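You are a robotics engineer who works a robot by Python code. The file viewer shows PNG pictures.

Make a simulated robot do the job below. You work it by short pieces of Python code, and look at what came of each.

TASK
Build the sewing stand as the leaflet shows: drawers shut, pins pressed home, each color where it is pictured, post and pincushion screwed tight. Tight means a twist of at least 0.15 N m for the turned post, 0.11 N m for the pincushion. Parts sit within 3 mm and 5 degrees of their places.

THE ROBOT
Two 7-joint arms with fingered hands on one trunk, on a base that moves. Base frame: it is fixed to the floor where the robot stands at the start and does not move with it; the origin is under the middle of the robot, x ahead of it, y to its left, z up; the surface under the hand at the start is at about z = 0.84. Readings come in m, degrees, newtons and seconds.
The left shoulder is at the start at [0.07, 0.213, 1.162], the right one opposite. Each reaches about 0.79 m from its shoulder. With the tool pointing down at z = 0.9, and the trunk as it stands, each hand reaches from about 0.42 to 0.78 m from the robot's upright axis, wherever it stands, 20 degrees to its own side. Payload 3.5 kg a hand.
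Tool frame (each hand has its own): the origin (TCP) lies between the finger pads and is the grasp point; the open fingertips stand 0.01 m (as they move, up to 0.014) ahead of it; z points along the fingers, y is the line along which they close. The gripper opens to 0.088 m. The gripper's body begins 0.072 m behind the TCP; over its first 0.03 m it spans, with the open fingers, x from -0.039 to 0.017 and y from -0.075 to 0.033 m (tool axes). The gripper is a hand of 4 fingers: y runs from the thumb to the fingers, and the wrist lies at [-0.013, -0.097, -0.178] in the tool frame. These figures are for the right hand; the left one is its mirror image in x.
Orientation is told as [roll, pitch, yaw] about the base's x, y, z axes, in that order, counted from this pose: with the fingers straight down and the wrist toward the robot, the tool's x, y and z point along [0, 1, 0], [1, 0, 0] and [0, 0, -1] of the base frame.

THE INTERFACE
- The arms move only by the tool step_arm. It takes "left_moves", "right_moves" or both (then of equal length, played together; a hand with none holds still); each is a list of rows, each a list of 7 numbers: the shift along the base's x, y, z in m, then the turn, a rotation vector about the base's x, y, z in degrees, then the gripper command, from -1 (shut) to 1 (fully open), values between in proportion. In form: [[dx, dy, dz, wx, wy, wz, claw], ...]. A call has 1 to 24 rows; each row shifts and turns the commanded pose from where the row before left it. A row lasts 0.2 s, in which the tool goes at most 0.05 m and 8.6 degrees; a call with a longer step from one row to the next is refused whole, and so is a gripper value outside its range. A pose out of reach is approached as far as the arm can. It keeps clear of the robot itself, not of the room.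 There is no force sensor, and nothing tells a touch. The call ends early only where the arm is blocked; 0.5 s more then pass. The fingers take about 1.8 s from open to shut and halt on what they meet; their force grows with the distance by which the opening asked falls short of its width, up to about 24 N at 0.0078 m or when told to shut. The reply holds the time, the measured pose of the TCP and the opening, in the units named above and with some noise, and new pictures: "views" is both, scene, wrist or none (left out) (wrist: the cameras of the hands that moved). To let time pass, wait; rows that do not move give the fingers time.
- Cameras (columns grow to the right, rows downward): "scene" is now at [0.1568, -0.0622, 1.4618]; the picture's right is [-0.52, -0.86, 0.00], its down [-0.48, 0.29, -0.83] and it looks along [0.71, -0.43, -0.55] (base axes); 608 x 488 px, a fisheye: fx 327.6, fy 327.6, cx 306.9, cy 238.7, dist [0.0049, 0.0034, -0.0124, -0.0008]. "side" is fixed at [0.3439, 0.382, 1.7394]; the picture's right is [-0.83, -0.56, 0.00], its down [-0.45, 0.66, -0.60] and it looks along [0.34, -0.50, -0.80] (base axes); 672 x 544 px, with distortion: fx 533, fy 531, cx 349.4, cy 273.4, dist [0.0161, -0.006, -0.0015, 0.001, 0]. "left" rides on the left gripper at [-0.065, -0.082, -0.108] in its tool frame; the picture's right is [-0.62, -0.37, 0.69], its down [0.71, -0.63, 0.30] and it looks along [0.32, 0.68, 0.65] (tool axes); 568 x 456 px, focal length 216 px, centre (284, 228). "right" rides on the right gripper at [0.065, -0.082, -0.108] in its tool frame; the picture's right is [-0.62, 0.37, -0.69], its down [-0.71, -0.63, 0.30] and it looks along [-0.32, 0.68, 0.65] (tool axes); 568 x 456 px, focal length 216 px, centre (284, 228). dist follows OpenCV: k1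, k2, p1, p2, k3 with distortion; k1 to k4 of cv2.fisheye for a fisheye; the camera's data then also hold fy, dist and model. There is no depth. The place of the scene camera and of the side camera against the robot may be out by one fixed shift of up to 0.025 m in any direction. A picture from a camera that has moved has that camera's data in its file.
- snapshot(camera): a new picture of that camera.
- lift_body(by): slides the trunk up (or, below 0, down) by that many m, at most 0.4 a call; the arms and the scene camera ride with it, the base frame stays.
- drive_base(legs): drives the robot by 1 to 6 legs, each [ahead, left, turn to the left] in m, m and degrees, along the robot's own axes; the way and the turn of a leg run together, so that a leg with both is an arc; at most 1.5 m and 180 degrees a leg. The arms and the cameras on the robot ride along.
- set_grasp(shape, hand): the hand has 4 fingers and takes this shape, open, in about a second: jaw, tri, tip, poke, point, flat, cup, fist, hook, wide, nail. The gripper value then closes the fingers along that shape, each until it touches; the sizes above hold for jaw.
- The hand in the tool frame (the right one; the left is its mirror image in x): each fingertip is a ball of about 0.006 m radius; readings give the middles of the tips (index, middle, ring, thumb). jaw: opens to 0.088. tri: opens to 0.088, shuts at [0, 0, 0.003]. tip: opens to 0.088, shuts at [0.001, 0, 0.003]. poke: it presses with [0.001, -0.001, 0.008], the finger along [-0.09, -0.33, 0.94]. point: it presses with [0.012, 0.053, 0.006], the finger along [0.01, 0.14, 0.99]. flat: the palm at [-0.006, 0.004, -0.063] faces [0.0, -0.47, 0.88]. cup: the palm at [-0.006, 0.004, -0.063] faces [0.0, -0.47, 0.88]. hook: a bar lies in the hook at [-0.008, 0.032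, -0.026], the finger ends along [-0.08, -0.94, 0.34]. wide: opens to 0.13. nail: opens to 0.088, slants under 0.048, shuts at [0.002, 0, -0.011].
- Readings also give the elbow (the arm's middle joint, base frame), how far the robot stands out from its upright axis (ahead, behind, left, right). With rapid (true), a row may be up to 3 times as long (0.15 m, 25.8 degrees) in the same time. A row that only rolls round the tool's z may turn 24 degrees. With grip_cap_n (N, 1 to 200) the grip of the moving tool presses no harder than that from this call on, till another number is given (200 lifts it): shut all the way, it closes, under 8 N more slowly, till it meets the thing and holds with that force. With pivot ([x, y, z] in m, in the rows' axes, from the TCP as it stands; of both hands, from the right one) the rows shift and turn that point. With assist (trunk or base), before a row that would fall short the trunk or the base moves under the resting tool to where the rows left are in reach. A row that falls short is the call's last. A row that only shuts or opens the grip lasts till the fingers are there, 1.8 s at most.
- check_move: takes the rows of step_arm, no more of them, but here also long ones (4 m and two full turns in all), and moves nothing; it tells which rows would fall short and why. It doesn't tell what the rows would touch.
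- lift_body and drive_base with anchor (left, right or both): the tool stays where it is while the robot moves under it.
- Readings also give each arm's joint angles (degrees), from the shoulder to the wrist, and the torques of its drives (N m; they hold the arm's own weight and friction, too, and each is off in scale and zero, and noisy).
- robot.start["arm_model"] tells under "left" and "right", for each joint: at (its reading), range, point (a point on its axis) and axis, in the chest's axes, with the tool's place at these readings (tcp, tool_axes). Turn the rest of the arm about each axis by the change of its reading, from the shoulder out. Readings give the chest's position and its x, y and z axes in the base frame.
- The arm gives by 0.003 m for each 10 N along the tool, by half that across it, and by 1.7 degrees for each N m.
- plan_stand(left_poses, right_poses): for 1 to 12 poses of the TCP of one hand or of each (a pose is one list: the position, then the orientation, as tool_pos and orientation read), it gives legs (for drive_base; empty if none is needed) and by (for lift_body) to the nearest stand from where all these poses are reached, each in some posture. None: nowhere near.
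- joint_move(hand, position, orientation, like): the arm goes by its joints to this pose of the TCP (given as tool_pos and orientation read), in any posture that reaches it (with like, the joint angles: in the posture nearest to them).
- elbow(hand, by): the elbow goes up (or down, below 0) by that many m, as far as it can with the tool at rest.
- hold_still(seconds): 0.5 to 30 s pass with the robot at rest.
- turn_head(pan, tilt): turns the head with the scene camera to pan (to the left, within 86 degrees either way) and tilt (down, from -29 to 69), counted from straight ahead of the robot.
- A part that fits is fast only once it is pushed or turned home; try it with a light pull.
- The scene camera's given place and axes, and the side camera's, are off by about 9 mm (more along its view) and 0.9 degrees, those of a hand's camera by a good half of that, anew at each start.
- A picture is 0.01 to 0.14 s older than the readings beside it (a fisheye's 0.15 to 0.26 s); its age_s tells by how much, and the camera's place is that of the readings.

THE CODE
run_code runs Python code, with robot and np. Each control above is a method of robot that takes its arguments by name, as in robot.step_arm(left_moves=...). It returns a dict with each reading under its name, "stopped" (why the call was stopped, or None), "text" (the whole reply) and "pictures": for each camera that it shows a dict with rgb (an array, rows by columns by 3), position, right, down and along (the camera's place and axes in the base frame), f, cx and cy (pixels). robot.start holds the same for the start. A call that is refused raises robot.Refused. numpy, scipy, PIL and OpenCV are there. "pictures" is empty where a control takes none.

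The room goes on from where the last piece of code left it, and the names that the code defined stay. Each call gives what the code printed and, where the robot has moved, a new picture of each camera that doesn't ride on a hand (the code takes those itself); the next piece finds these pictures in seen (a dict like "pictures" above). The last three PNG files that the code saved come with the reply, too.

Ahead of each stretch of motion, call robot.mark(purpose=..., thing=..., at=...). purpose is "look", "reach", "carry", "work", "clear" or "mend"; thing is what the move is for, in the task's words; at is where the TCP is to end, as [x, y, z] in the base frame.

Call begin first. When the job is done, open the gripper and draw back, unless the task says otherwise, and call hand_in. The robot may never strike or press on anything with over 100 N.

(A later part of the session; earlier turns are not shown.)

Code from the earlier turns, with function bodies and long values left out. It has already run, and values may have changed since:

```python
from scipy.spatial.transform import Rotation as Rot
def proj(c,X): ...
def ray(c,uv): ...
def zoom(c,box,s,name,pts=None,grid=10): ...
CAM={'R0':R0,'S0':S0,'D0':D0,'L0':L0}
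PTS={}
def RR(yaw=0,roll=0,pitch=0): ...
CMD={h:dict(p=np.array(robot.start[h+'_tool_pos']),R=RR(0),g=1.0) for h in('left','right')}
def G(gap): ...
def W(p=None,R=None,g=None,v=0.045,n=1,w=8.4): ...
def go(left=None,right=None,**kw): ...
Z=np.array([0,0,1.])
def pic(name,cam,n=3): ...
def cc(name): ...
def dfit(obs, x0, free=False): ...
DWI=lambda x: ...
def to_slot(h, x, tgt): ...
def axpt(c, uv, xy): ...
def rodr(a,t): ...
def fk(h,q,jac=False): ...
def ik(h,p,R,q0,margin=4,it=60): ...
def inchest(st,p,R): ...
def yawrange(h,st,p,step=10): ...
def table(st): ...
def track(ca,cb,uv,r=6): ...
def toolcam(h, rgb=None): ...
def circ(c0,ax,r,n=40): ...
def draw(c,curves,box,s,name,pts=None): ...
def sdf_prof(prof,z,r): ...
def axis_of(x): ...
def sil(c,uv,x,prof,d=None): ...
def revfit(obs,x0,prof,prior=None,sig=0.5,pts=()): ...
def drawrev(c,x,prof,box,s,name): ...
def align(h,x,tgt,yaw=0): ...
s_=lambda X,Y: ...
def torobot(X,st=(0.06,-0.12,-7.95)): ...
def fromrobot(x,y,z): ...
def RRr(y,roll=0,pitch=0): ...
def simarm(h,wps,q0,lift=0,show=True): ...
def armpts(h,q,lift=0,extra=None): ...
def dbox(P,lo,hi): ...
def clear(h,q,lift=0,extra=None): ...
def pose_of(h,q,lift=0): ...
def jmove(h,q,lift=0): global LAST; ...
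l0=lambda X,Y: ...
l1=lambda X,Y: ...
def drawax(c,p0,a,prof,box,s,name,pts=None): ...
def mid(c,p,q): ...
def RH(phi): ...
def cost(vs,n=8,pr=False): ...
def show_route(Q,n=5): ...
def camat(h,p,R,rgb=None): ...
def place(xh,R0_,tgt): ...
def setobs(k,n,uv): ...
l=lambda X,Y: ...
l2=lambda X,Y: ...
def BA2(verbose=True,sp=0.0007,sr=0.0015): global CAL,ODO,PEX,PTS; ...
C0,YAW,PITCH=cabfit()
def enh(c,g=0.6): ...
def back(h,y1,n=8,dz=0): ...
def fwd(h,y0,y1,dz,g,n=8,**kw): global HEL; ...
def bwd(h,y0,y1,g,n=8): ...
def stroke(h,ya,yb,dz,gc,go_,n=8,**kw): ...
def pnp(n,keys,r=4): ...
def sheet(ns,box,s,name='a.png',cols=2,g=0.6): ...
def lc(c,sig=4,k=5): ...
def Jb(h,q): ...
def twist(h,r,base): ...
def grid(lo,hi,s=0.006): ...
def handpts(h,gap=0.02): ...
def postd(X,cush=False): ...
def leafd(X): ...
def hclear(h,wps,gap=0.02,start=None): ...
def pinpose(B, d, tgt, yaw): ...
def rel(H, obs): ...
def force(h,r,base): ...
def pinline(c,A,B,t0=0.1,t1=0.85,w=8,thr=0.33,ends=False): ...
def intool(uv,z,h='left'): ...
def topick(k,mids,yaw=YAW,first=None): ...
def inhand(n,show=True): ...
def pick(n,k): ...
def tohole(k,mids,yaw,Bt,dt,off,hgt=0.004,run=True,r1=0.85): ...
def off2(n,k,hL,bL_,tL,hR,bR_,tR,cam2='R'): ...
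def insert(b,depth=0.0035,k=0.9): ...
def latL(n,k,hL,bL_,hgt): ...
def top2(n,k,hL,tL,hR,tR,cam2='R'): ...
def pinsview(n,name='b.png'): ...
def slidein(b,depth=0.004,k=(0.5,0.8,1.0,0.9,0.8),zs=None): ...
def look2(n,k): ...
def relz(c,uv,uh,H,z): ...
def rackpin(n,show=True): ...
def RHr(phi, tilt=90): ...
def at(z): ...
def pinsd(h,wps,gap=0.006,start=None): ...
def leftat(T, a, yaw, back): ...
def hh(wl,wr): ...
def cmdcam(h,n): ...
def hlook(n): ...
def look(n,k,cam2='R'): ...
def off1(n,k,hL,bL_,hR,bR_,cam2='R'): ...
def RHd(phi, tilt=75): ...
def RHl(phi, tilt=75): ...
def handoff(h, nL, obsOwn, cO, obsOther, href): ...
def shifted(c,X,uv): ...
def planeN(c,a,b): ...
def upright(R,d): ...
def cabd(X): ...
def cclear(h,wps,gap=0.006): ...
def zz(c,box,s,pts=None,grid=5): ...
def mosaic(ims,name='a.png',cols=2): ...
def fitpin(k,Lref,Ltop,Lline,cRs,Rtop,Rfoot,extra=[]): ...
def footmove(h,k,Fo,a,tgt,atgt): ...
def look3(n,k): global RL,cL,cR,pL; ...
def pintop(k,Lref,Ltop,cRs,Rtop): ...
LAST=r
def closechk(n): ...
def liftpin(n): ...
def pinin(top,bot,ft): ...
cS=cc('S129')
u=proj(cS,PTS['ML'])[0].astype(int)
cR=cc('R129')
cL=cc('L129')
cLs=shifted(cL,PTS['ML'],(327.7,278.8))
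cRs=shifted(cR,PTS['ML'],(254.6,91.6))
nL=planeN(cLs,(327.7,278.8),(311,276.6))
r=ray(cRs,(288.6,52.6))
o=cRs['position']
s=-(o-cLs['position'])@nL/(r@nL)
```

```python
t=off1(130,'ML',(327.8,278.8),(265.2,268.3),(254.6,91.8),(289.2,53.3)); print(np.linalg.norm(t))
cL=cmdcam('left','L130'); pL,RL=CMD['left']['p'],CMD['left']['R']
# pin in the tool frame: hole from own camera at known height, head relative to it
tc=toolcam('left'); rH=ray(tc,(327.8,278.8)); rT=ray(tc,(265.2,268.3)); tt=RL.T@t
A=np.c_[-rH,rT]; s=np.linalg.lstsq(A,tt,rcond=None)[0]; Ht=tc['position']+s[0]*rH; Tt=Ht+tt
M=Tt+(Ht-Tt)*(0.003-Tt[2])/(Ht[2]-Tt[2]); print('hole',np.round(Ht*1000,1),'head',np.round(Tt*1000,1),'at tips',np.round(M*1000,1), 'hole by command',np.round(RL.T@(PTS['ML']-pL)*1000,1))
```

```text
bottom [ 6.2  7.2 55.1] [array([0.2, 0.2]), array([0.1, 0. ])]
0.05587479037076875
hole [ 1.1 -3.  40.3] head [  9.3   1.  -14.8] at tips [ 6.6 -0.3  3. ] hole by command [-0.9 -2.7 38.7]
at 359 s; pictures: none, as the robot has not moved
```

```python
p1=pL+0.0071*RL[:,0]+0.0005*RL[:,1]; p1[2]=pL[2]+0.0015
go(left=[W(p1,g=G(0.016))],grip_cap_n=6)
pic('L131','left',4); pic('R131','right',4); print(np.array(LAST['left_fingertips'])[[0,3]].tolist())
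mosaic([zz(enh(CAM['L131'],.7),(262,238,342,292),12)],'a.png',1); zoom(enh(CAM['R131'],.7),(245,38,305,100),12,'b.png',grid=5)
```

```text
left t 360.1 pos [ 0.5661 -0.0618  0.9416] rpy [-0.9, 0.0, -16.2] err mm [ 0.6 -0.2  1.2] deg [-0.2  0.3  0.2] gap 0.0182 q [125.0, 31.3, 48.6, 121.0, 46.7, 21.0, -15.3] tau [10.91, -1.22, 6.19, -0.75, -0.23, 0.38, -0.09]
[[-0.0001, 0.0128, 0.0026], [0.0006, -0.0157, 0.002]]
at 360 s; pictures: scene, side, a.png, b.png
```

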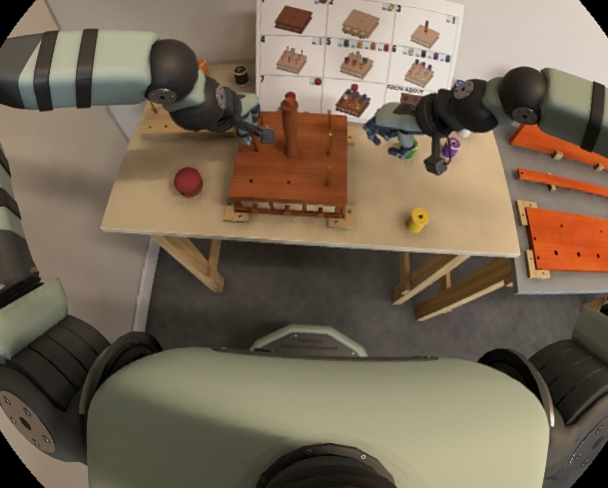

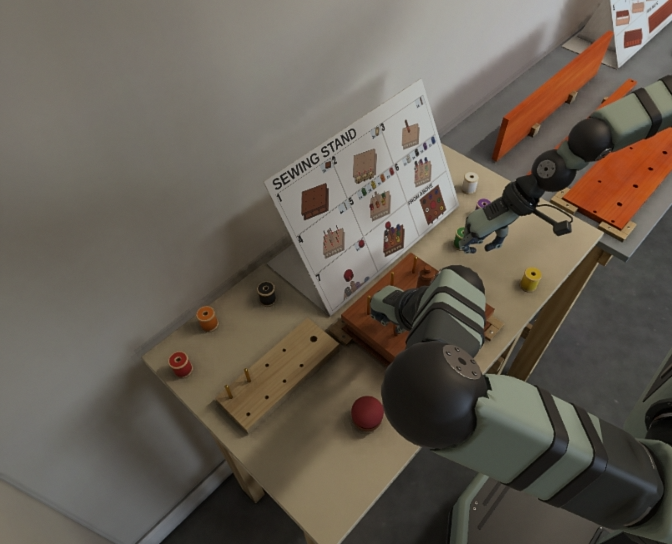

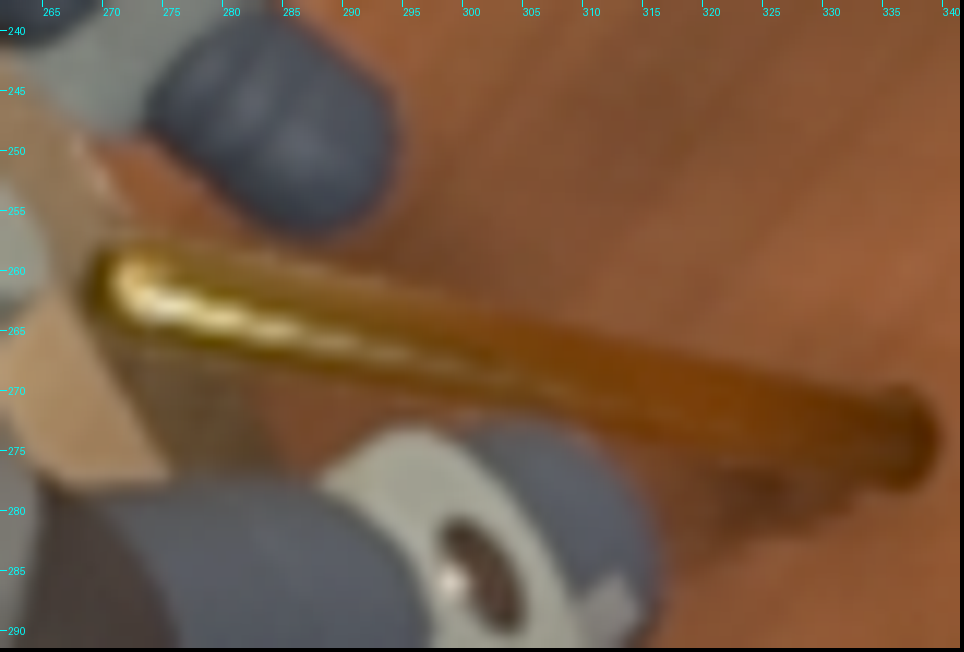

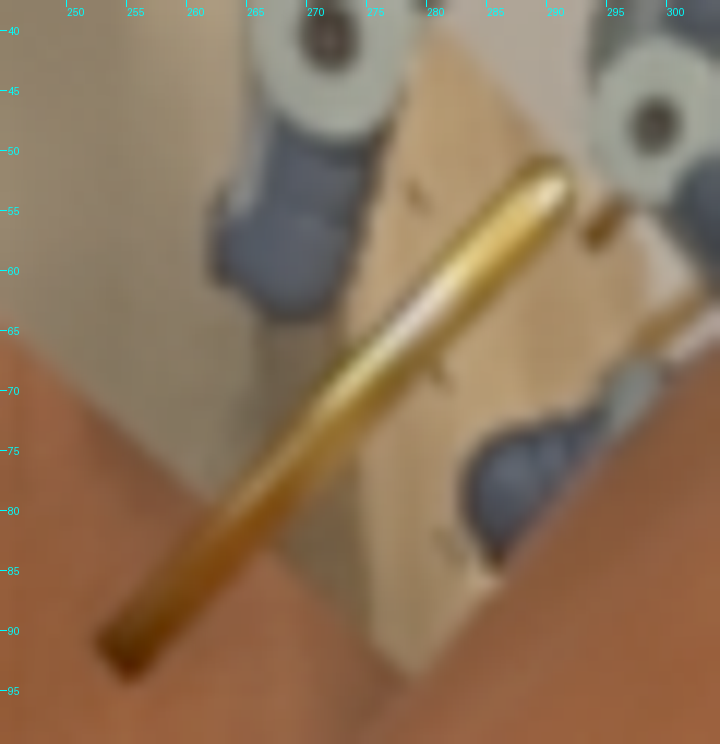

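```python
ft=np.array(LAST['left_fingertips']); pL,RL=CMD['left']['p'],CMD['left']['R']; cR=cc('R131')
mid=(ft[0]+ft[3])/2; print(np.round(proj(cR,[pL+RL@ft[0],pL+RL@ft[3]]),1))
cRs=shifted(cR,pL+RL@mid,((268.3+288.0)/2,(58.8+78.5)/2)); cLs=camat('left',pL,RL)
nL=planeN(cLs,(273.0,261.5),(336.3,273.9)); nR=planeN(cRs,(289.3,53.4),(254.7,91.7))
X=np.linalg.solve(np.array([nL,nR,RL[:,2]]),[nL@cLs['position'],nR@cRs['position'],RL[:,2]@pL+0.003]); print('pin at tips',np.round(RL.T@(X-pL)*1000,1))
tc=toolcam('left')
for q in ([0,0,.003],[.001,0,.003],[0,.001,.003],[0,0,.004]): print(q,np.round(proj(tc,q),2))
```

```text
[[285.2  75. ]
 [266.7  54. ]]
pin at tips [-4.1 -4.8  3. ]
[0, 0, 0.003] [[294.62 265.64]]
[0.001, 0, 0.003] [[293.64 266.65]]
[0, 0.001, 0.003] [[294.   264.48]]
[0, 0, 0.004] [[295.63 265.93]]
at 360 s; pictures: none, as the robot has not moved
```

```python
go(left=[W(pL-0.0013*RL[:,0]-0.001*RL[:,1]),W(g=G(0.0018))],grip_cap_n=6)
pic('L132','left',4); pic('R132','right',4); ft=np.array(LAST['left_fingertips']); print(ft[[0,3]].tolist(),np.linalg.norm(ft[0]-ft[3]))
mosaic([zz(enh(CAM['L132'],.7),(262,238,342,292),12,[(295.5,265.1)])],'a.png',1); zoom(enh(CAM['R132'],.7),(245,38,305,100),12,'b.png',grid=5)
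```

```text
left t 361.6 pos [ 0.5638 -0.063   0.9388] rpy [-0.8, 0.0, -16.2] err mm [-0.4 -0.4 -1.6] deg [-0.1  0.2  0.2] gap 0.0044 q [125.1, 31.0, 48.6, 121.6, 46.9, 21.3, -14.7] tau [11.21, -0.45, 6.44, -0.72, -0.28, 0.37, -0.06]
[[-0.0014, 0.0063, 0.0034], [-0.0003, -0.0087, 0.0025]] 0.015067182882012151
at 362 s; pictures: scene, side, a.png, b.png
```

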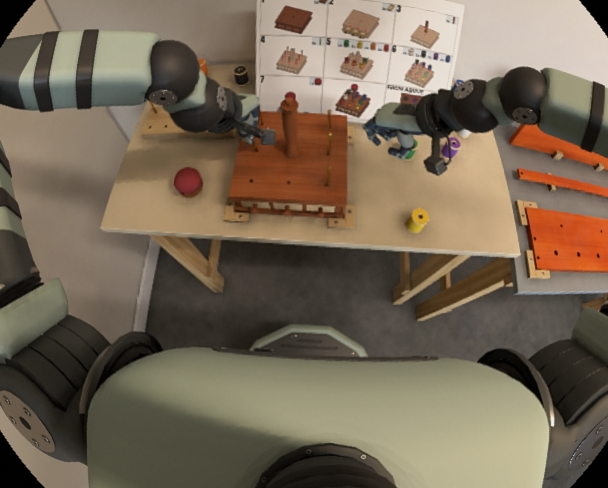

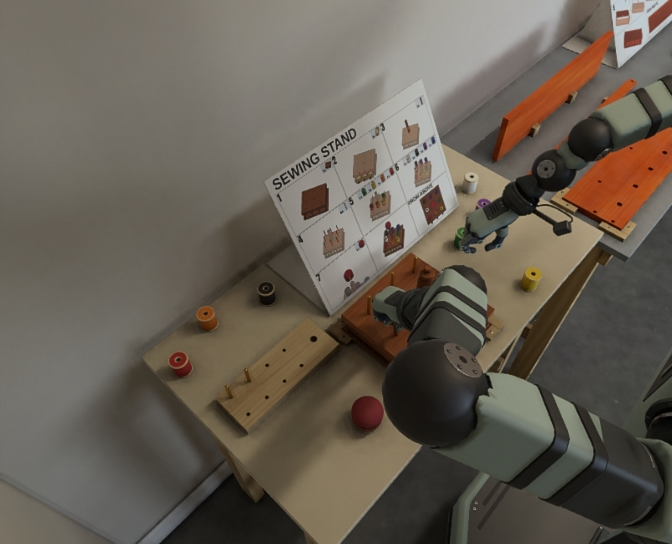

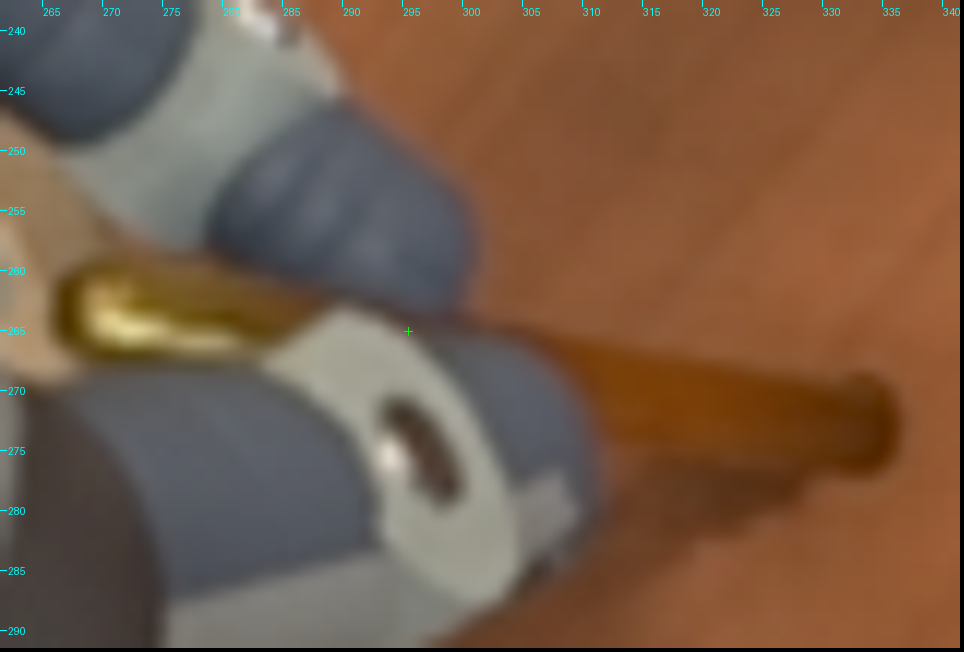

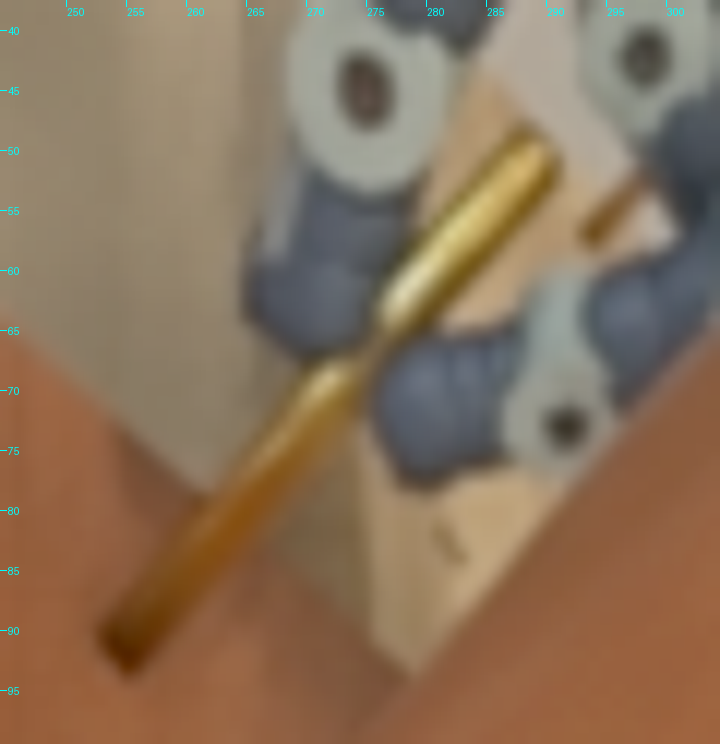

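```python
t=off1(132,'ML',(333.0,272.9),(270.5,263.6),(254.6,91.5),(288.3,51.0)); a=t/np.linalg.norm(t); print(np.linalg.norm(t),np.degrees(a[:2]))
pL,RL=CMD['left']['p'],CMD['left']['R']
grip=a*0.0365            # pinch point above the mouth
Q=Rot.from_rotvec(0.6*np.cross(a,Z)).as_matrix(); R1=Q@RL
pp=pL+RL@np.array([-.0008,-.0012,.003]); p1=pp-grip+0.0360*Z-R1@np.array([-.0008,-.0012,.003])
hclear('left',[W(p1,R1)],0.006); pinsd('left',[W(p1,R1)]); print(np.round((p1-pL)*1000,1))
go(left=[W(p1,R1,n=2)],grip_cap_n=6); look(133,'ML')
```

```text
bottom [ 4.5  8.1 55.6] [array([0.3, 0.2]), array([0.2, 0. ])]
0.05634048657473528 [4.5929 8.2735]
post [19] leaflet min 148
pins [25]
[-3.1 -5.5  0.1]
left t 362.6 pos [ 0.561  -0.0681  0.9406] rpy [4.8, -1.6, -16.6] err mm [-0.1  0.   0.1] deg [-0.2 -0.1 -0.1] gap 0.0044 q [125.8, 24.6, 48.8, 122.4, 51.9, 24.0, -9.4] tau [11.91, 0.53, 5.9, -0.78, -0.15, 0.25, -0.09]
[-0.0014, 0.0063, 0.0034] [-0.0003, -0.0087, 0.0025] hole px [[332.2 275.4]] [[253.9  92.3]]
at 363 s; pictures: scene, side, a.png
```

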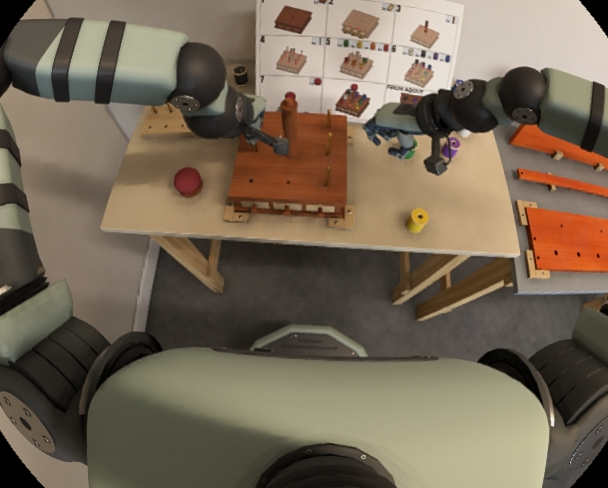

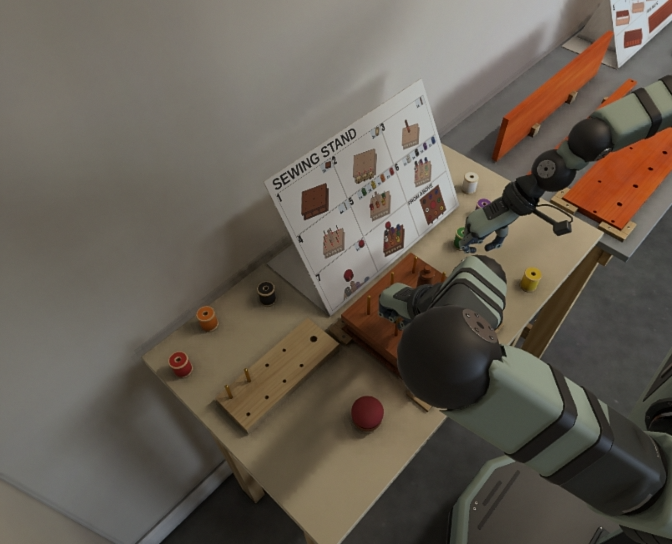

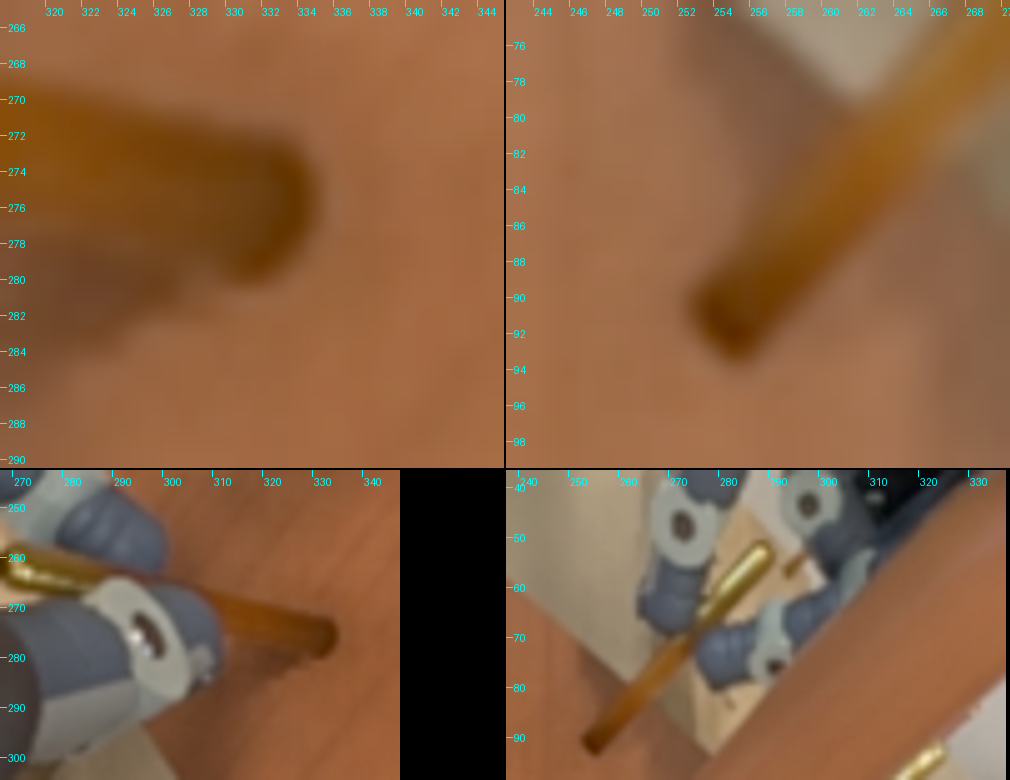

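```python
t=off1(133,'ML',(331.6,275.8),(271.6,261.6),(254.6,91.7),(288.0,53.0)); print(np.linalg.norm(t))
p1=CMD['left']['p'].copy(); b0=np.array(LAST['left_joint torques'])
go(left=[W(p1-0.6*t*[1,1,0]-0.0022*Z),W(p1-0.6*t*[1,1,0]-0.0042*Z)],grip_cap_n=6); look(134,'ML'); force('left',LAST,b0)
```

```text
bottom [-0.5 -1.3 57.9] [array([0.5, 0.4]), array([ 0.4, -0. ])]
0.05794630937920483
left t 363.4 pos [ 0.5609 -0.0678  0.9381] rpy [4.5, -1.2, -16.4] err mm [-0.6 -0.5  1.8] deg [-0.4  0.3  0.1] gap 0.0045 q [125.4, 24.9, 48.5, 122.0, 51.4, 23.7, -10.0] tau [10.15, -0.45, 5.22, -0.7, -0.13, 0.23, -0.1]
[-0.0014, 0.0063, 0.0034] [-0.0003, -0.0087, 0.0025] hole px [[331.2 273.8]] [[253.9  92.1]]
F [ 2.3 -0.7 -4.9] res [ 0.5  1.6 -0.6 -0.5 -0.4 -0.5  0.2]
at 363 s; pictures: scene, side, a.png
```

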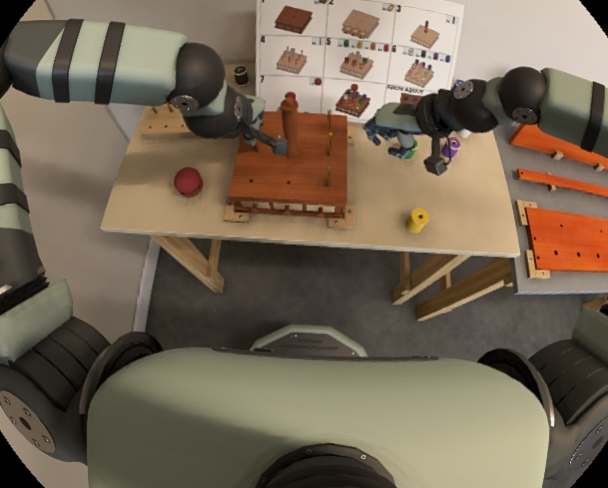

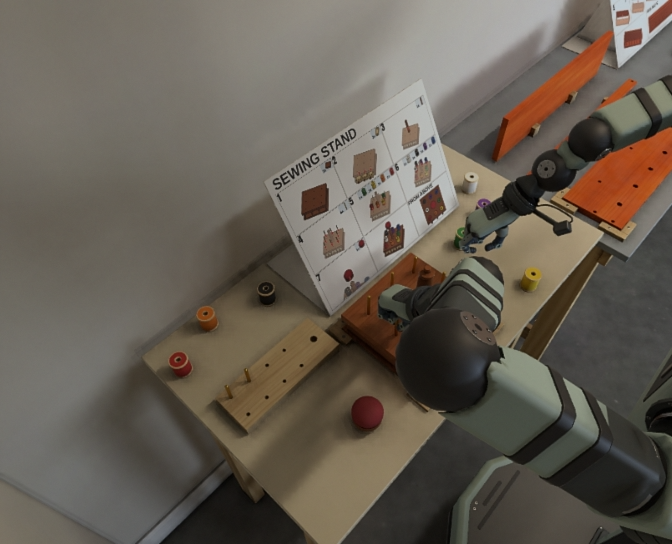

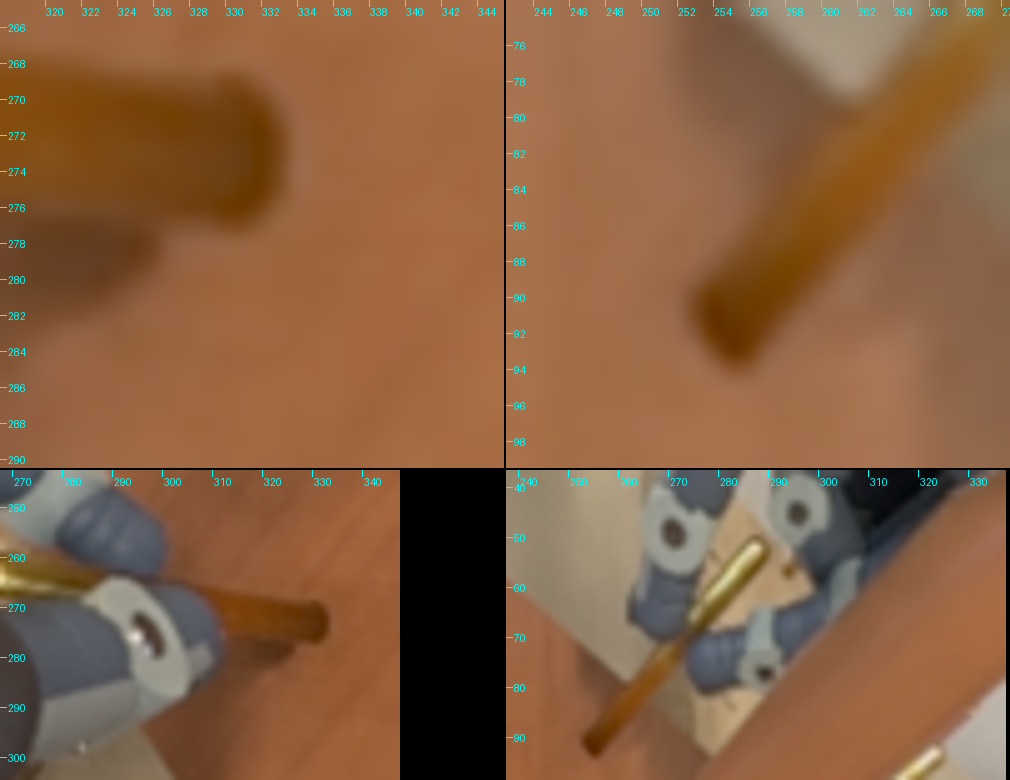

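```python
mosaic([zz(enh(CAM['R%d'%n],.7),(276,42,300,64),14,grid=2) for n in (132,133,134)]+[zz(enh(CAM['L%d'%n],.7),(260,251,284,273),14,grid=2) for n in (132,133,134)],'a.png',3)
mosaic([zz(enh(CAM['R%d'%n],.5),(248,82,264,98),21,grid=2) for n in (114,133,134)]+[zz(enh(CAM['L%d'%n],.5),(322,266,338,282),21,grid=2) for n in (132,133,134)],'b.png',3)
```

```text
at 363 s; pictures: a.png, b.png
```

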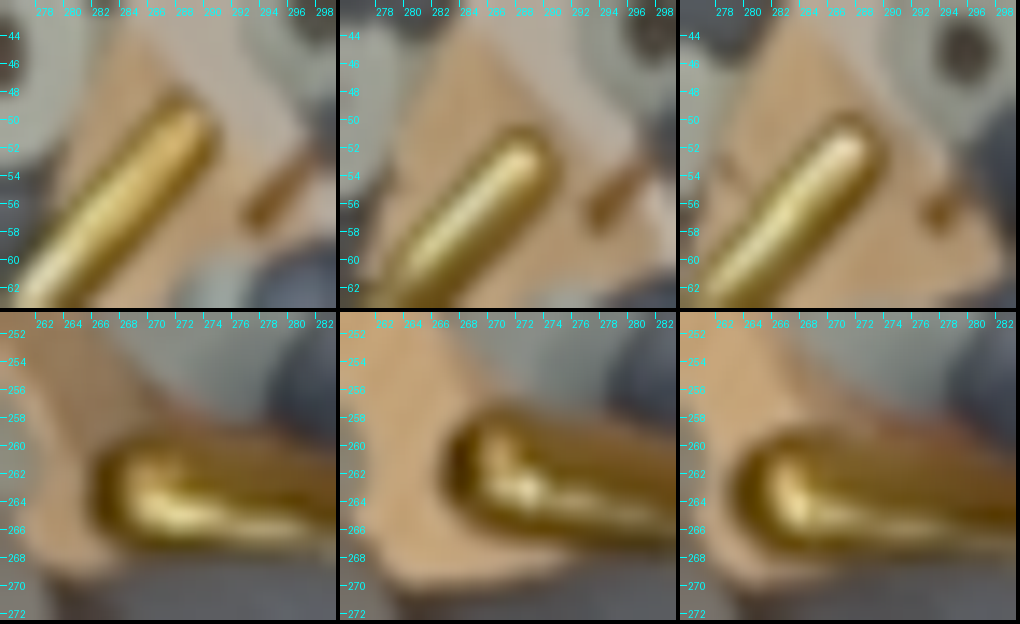

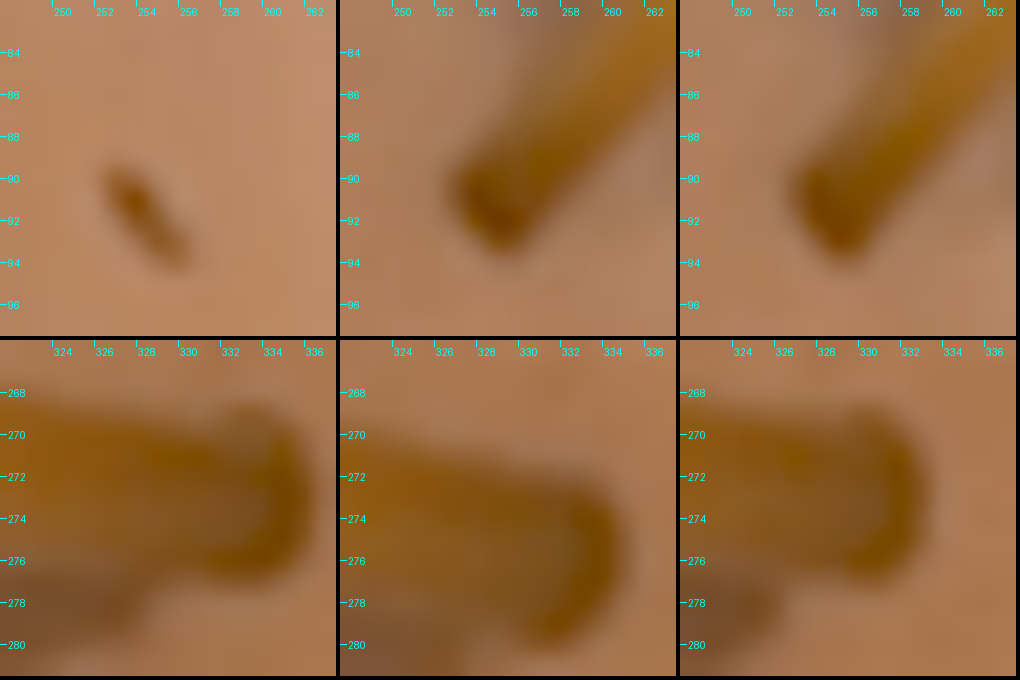

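```python
for n,hL_,tL,tR in [(132,(333.0,272.9),(270.3,263.6),(288.2,51.2)),(133,(331.6,275.8),(271.6,262.0),(288.1,53.3)),(134,(330.0,273.0),(267.4,263.6),(287.2,52.4))]:
    t=off1(n,'ML',hL_,tL,(254.6,91.7),tR); print(n,round(np.linalg.norm(t)*1000,1),np.degrees(t[:2]/t[2]))
```

```text
bottom [ 4.6  8.2 55.5] [array([0.4, 0.3]), array([0.3, 0. ])]
132 56.3 [4.732 8.511]
bottom [-0.1 -0.9 57.5] [array([0.4, 0.3]), array([ 0.3, -0. ])]
133 57.6 [-0.0574 -0.9015]
bottom [ 0.7  2.5 56.2] [array([0.2, 0.2]), array([ 0.2, -0. ])]
134 56.2 [0.7291 2.5308]
at 363 s; pictures: none, as the robot has not moved
```

```python
p1=CMD['left']['p'].copy(); d=-0.62*t*[1,1,0]
go(left=[W(p1+d+0.001*Z,g=G(0.0013)),W(p1+d-0.001*Z),W(p1+d-0.0022*Z)],grip_cap_n=8); look(135,'ML'); force('left',LAST,b0)
mosaic([zz(enh(CAM['R%d'%n],.7),(276,42,300,64),14,grid=2) for n in (134,135)]+[zz(enh(CAM['L%d'%n],.7),(260,251,284,273),14,grid=2) for n in (134,135)],'b.png',2)
```

```text
left t 364.5 pos [ 0.5616 -0.0701  0.9331] rpy [4.6, -1.1, -16.6] err mm [ 0.6 -1.2 -1. ] deg [-0.2  0.4 -0.1] gap 0.001 q [124.8, 24.2, 48.5, 121.7, 51.3, 24.1, -9.6] tau [11.17, -0.26, 5.8, -1.06, -0.02, 0.39, -0.02]
[-0.0026, 0.0038, 0.0037] [0.0004, -0.006, 0.0018] hole px [[326.  276.6]] [[253.9  92.1]]
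F [ 1.9 -0.3 -2.1] res [ 0.6  1.6 -0.7 -0.3 -1.  -0.2 -1.7]
at 364 s; pictures: scene, side, a.png, b.png
```

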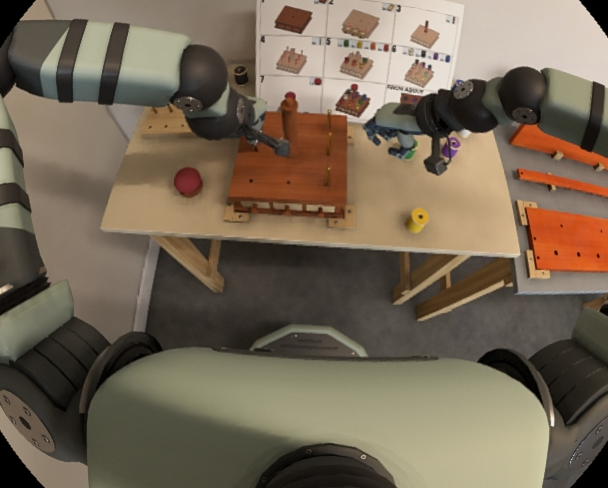

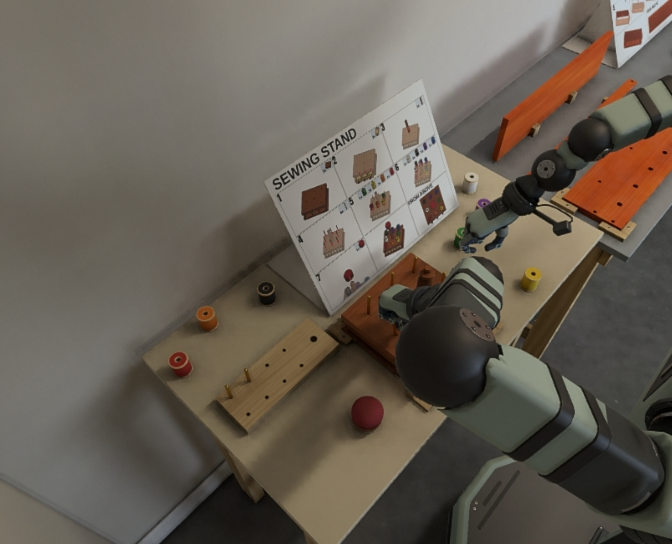

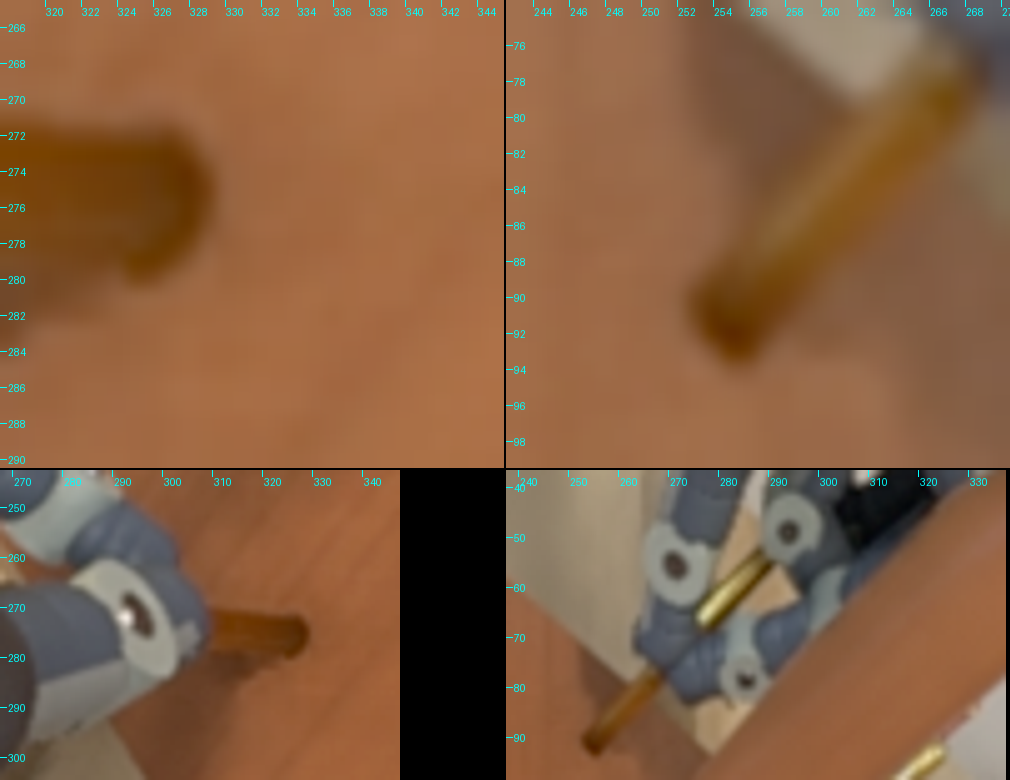

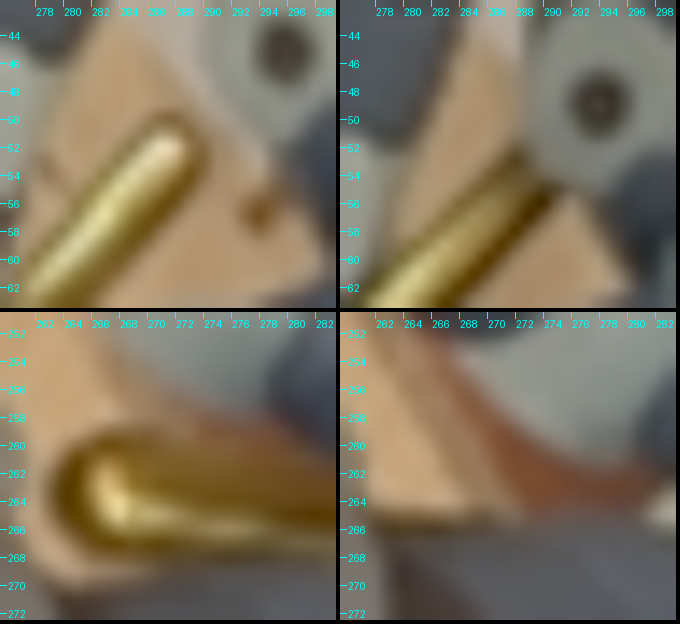

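```python
pL,RL=CMD['left']['p'].copy(),CMD['left']['R'].copy()
R1=RR(YAW-8)
p1=np.array([0.5645,-0.0628,0.9415])
go(left=[W(g=G(0.018)),W(pL+0.005*Z+0.002*RL[:,0]),W(p1,R1)],grip_cap_n=6)
pic('L136','left',4); pic('R136','right',4); print(np.array(LAST['left_fingertips'])[[0,3]].tolist())
mosaic([zz(enh(CAM['L136'],.7),(262,238,342,292),12)],'a.png',1); zoom(enh(CAM['R136'],.7),(245,38,305,100),12,'b.png',grid=5)
```

```text
left t 366.1 pos [ 0.5653 -0.0632  0.9424] rpy [0.1, 0.2, -16.5] err mm [ 0.8 -0.4  0.9] deg [ 0.2  0.2 -0.1] gap 0.0175 q [125.7, 30.1, 48.3, 121.2, 47.1, 20.6, -14.7] tau [11.89, -0.68, 6.27, -0.53, -0.17, 0.29, 0.01]
[[0.0006, 0.0151, 0.0041], [0.0001, -0.0149, 0.0018]]
at 366 s; pictures: scene, side, a.png, b.png
```

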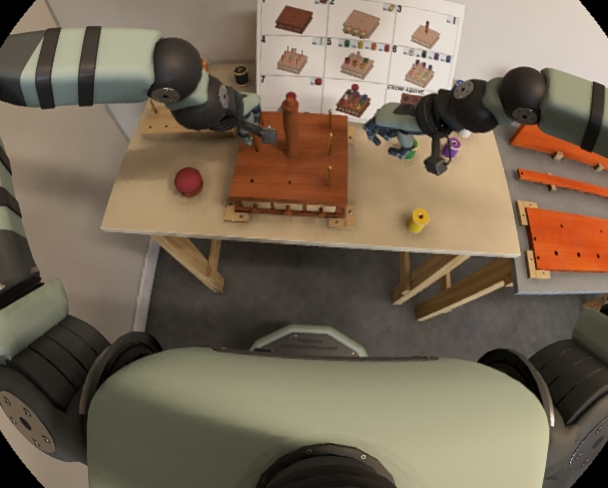

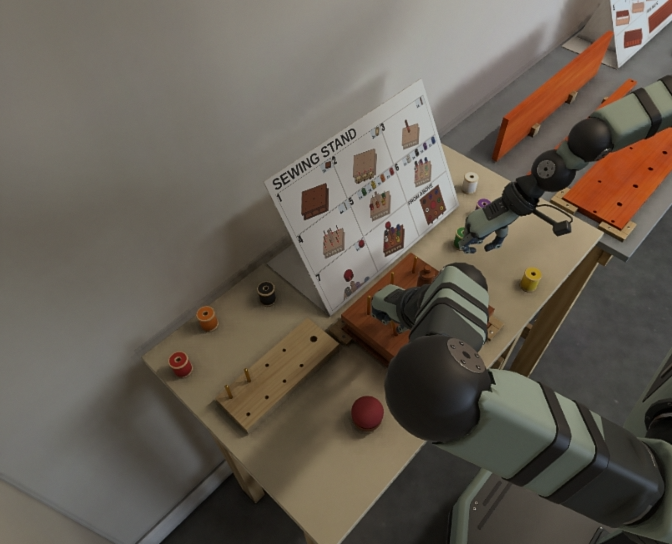

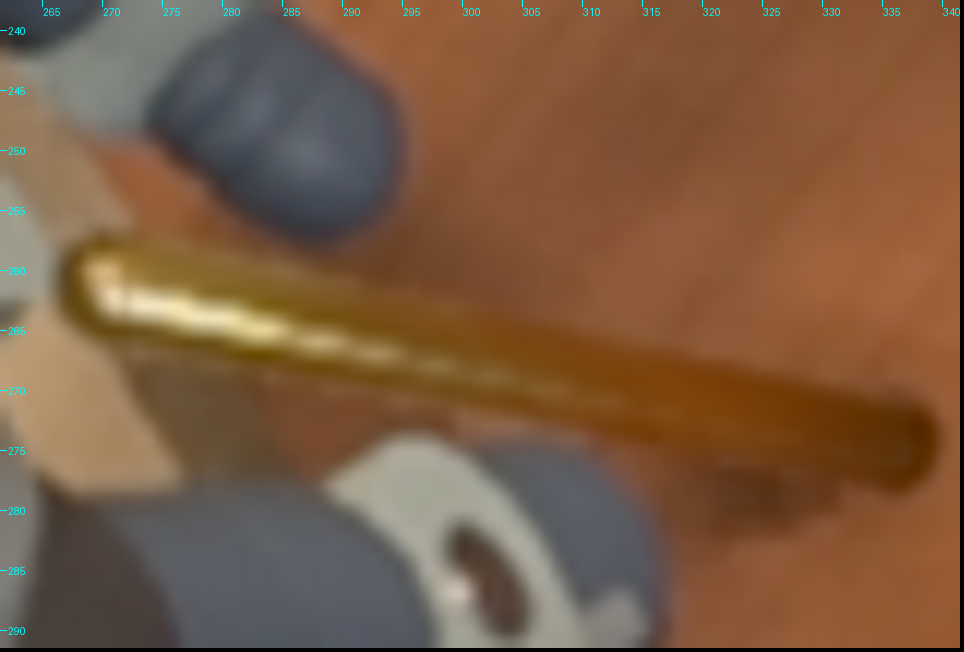

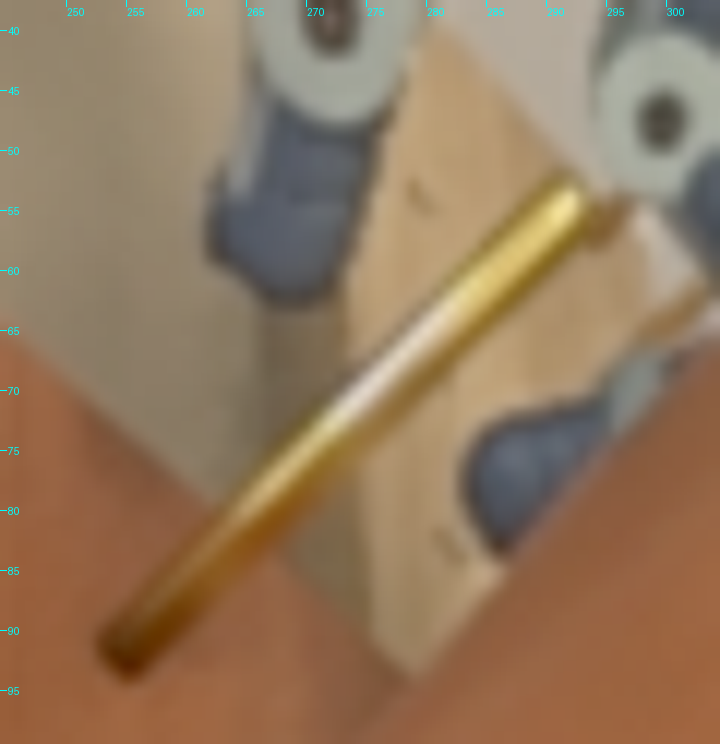

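```python
pL,RL=CMD['left']['p'].copy(),CMD['left']['R'].copy()
go(left=[W(pL+0.0012*RL[:,0]+0.0005*RL[:,1]),W(g=G(0.0022))],grip_cap_n=6)
pic('L137','left',4); pic('R137','right',4); ft=np.array(LAST['left_fingertips']); print(ft[[0,3]].tolist(),np.linalg.norm(ft[0]-ft[3]))
mosaic([zz(enh(CAM['L137'],.7),(262,238,342,292),12,[(295.5,265.1)])],'a.png',1); zoom(enh(CAM['R137'],.7),(245,38,305,100),12,'b.png',grid=5)
```

```text
left t 367.4 pos [ 0.5647 -0.0635  0.9421] rpy [0.1, 0.2, -16.5] err mm [-0.6 -1.7  0.6] deg [ 0.2  0.2 -0.1] gap 0.003 q [125.8, 30.2, 48.3, 121.2, 47.2, 20.6, -14.7] tau [11.35, -0.66, 6.23, -0.73, -0.23, 0.3, -0.08]
[[-0.0016, 0.0059, 0.003], [-0.0003, -0.0082, 0.0026]] 0.014165450928226749
at 367 s; pictures: scene, side, a.png, b.png
```

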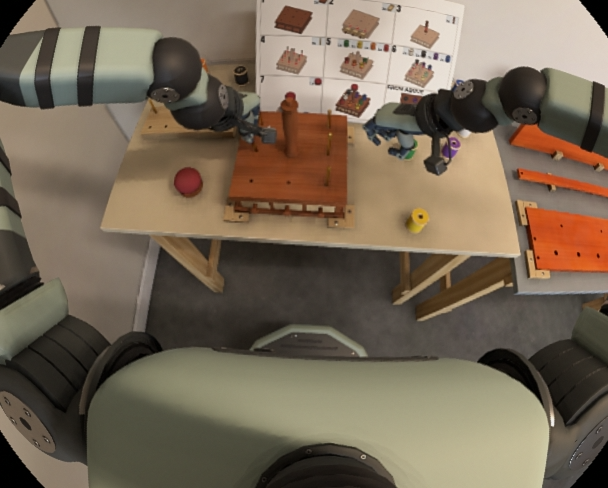

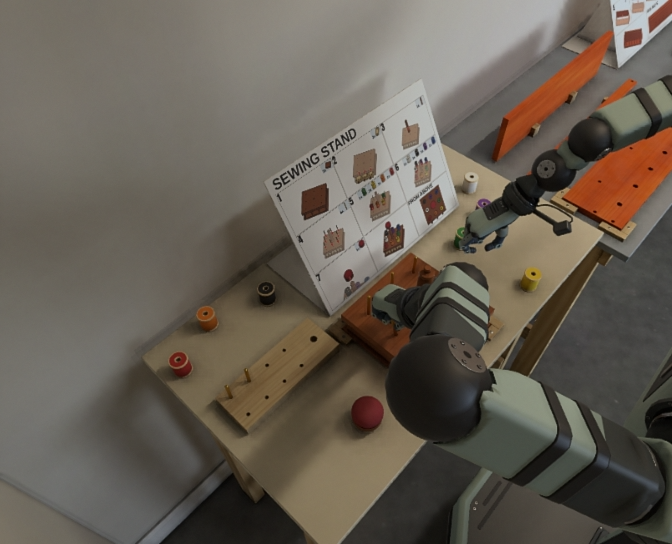

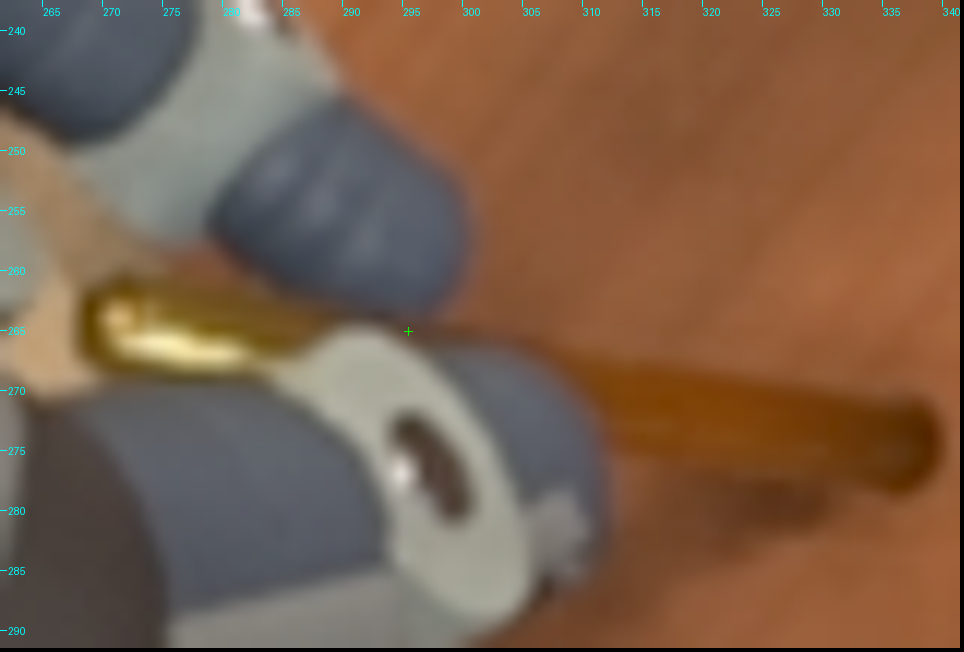

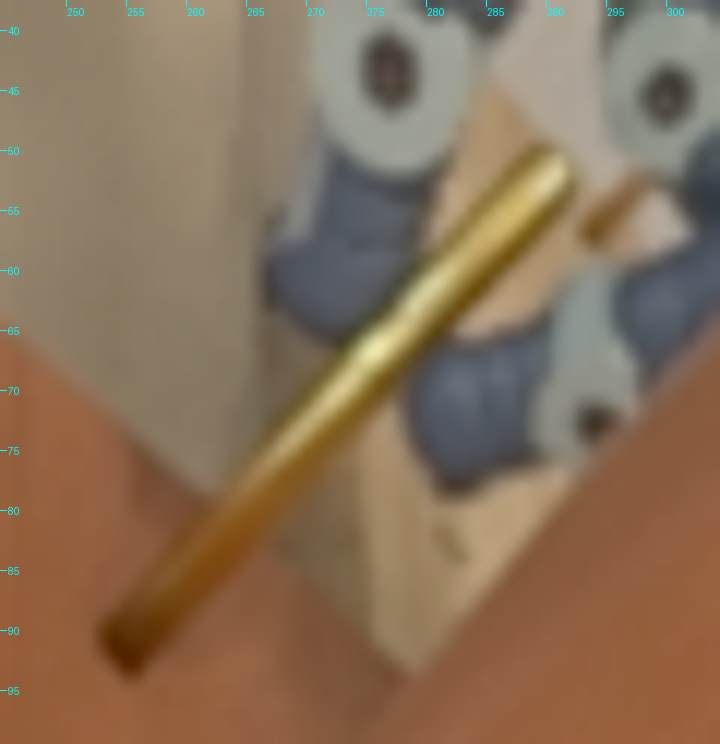

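```python
t=off1(137,'ML',(336.5,274.5),(272.2,264.9),(254.6,91.5),(289.4,52.3)); a=t/np.linalg.norm(t); print(np.linalg.norm(t),np.degrees(a[:2]))
pL,RL=CMD['left']['p'].copy(),CMD['left']['R'].copy()
grip=a*0.0392; pt=np.array([-.0008,-.0012,.003])
Q=Rot.from_rotvec(0.45*np.cross(a,Z)).as_matrix(); R1=Q@RL
p1=pL+RL@pt-grip+0.0375*Z-R1@pt
hclear('left',[W(p1,R1)],0.006); print(np.round((p1-pL)*1000,1))
b0=np.array(LAST['left_joint torques'])
go(left=[W(p1,R1,n=2)],grip_cap_n=6); look(138,'ML'); force('left',LAST,b0)
mosaic([zz(enh(CAM['R%d'%n],.7),(276,42,300,64),14,grid=2) for n in (137,138)]+[zz(enh(CAM['L%d'%n],.7),(260,251,284,273),14,grid=2) for n in (137,138)],'b.png',2)
```

```text
bottom [ 6.8  8.5 55.3] [array([0.4, 0.4]), array([0.3, 0. ])]
0.0564058184079777 [6.9133 8.6467]
post [19] leaflet min 149
[-4.9 -6.1 -0.9]
left t 368.3 pos [ 0.5619 -0.0687  0.9419] rpy [4.5, -2.0, -16.7] err mm [ 1.5 -0.8  1.3] deg [-0.1 -0.1 -0.2] gap 0.0038 q [126.2, 24.9, 48.4, 122.7, 51.2, 24.2, -9.4] tau [10.35, -0.28, 5.65, -1.02, -0.08, 0.16, -0.03]
[-0.0016, 0.0059, 0.003] [-0.0003, -0.0082, 0.0026] hole px [[333.5 275.7]] [[253.4  91.1]]
F [ 1.2  0.1 -2.8] res [ 0.2 -0.8 -0.3  0.7 -0.4  0.5 -1.7]
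at 368 s; pictures: scene, side, a.png, b.png
```

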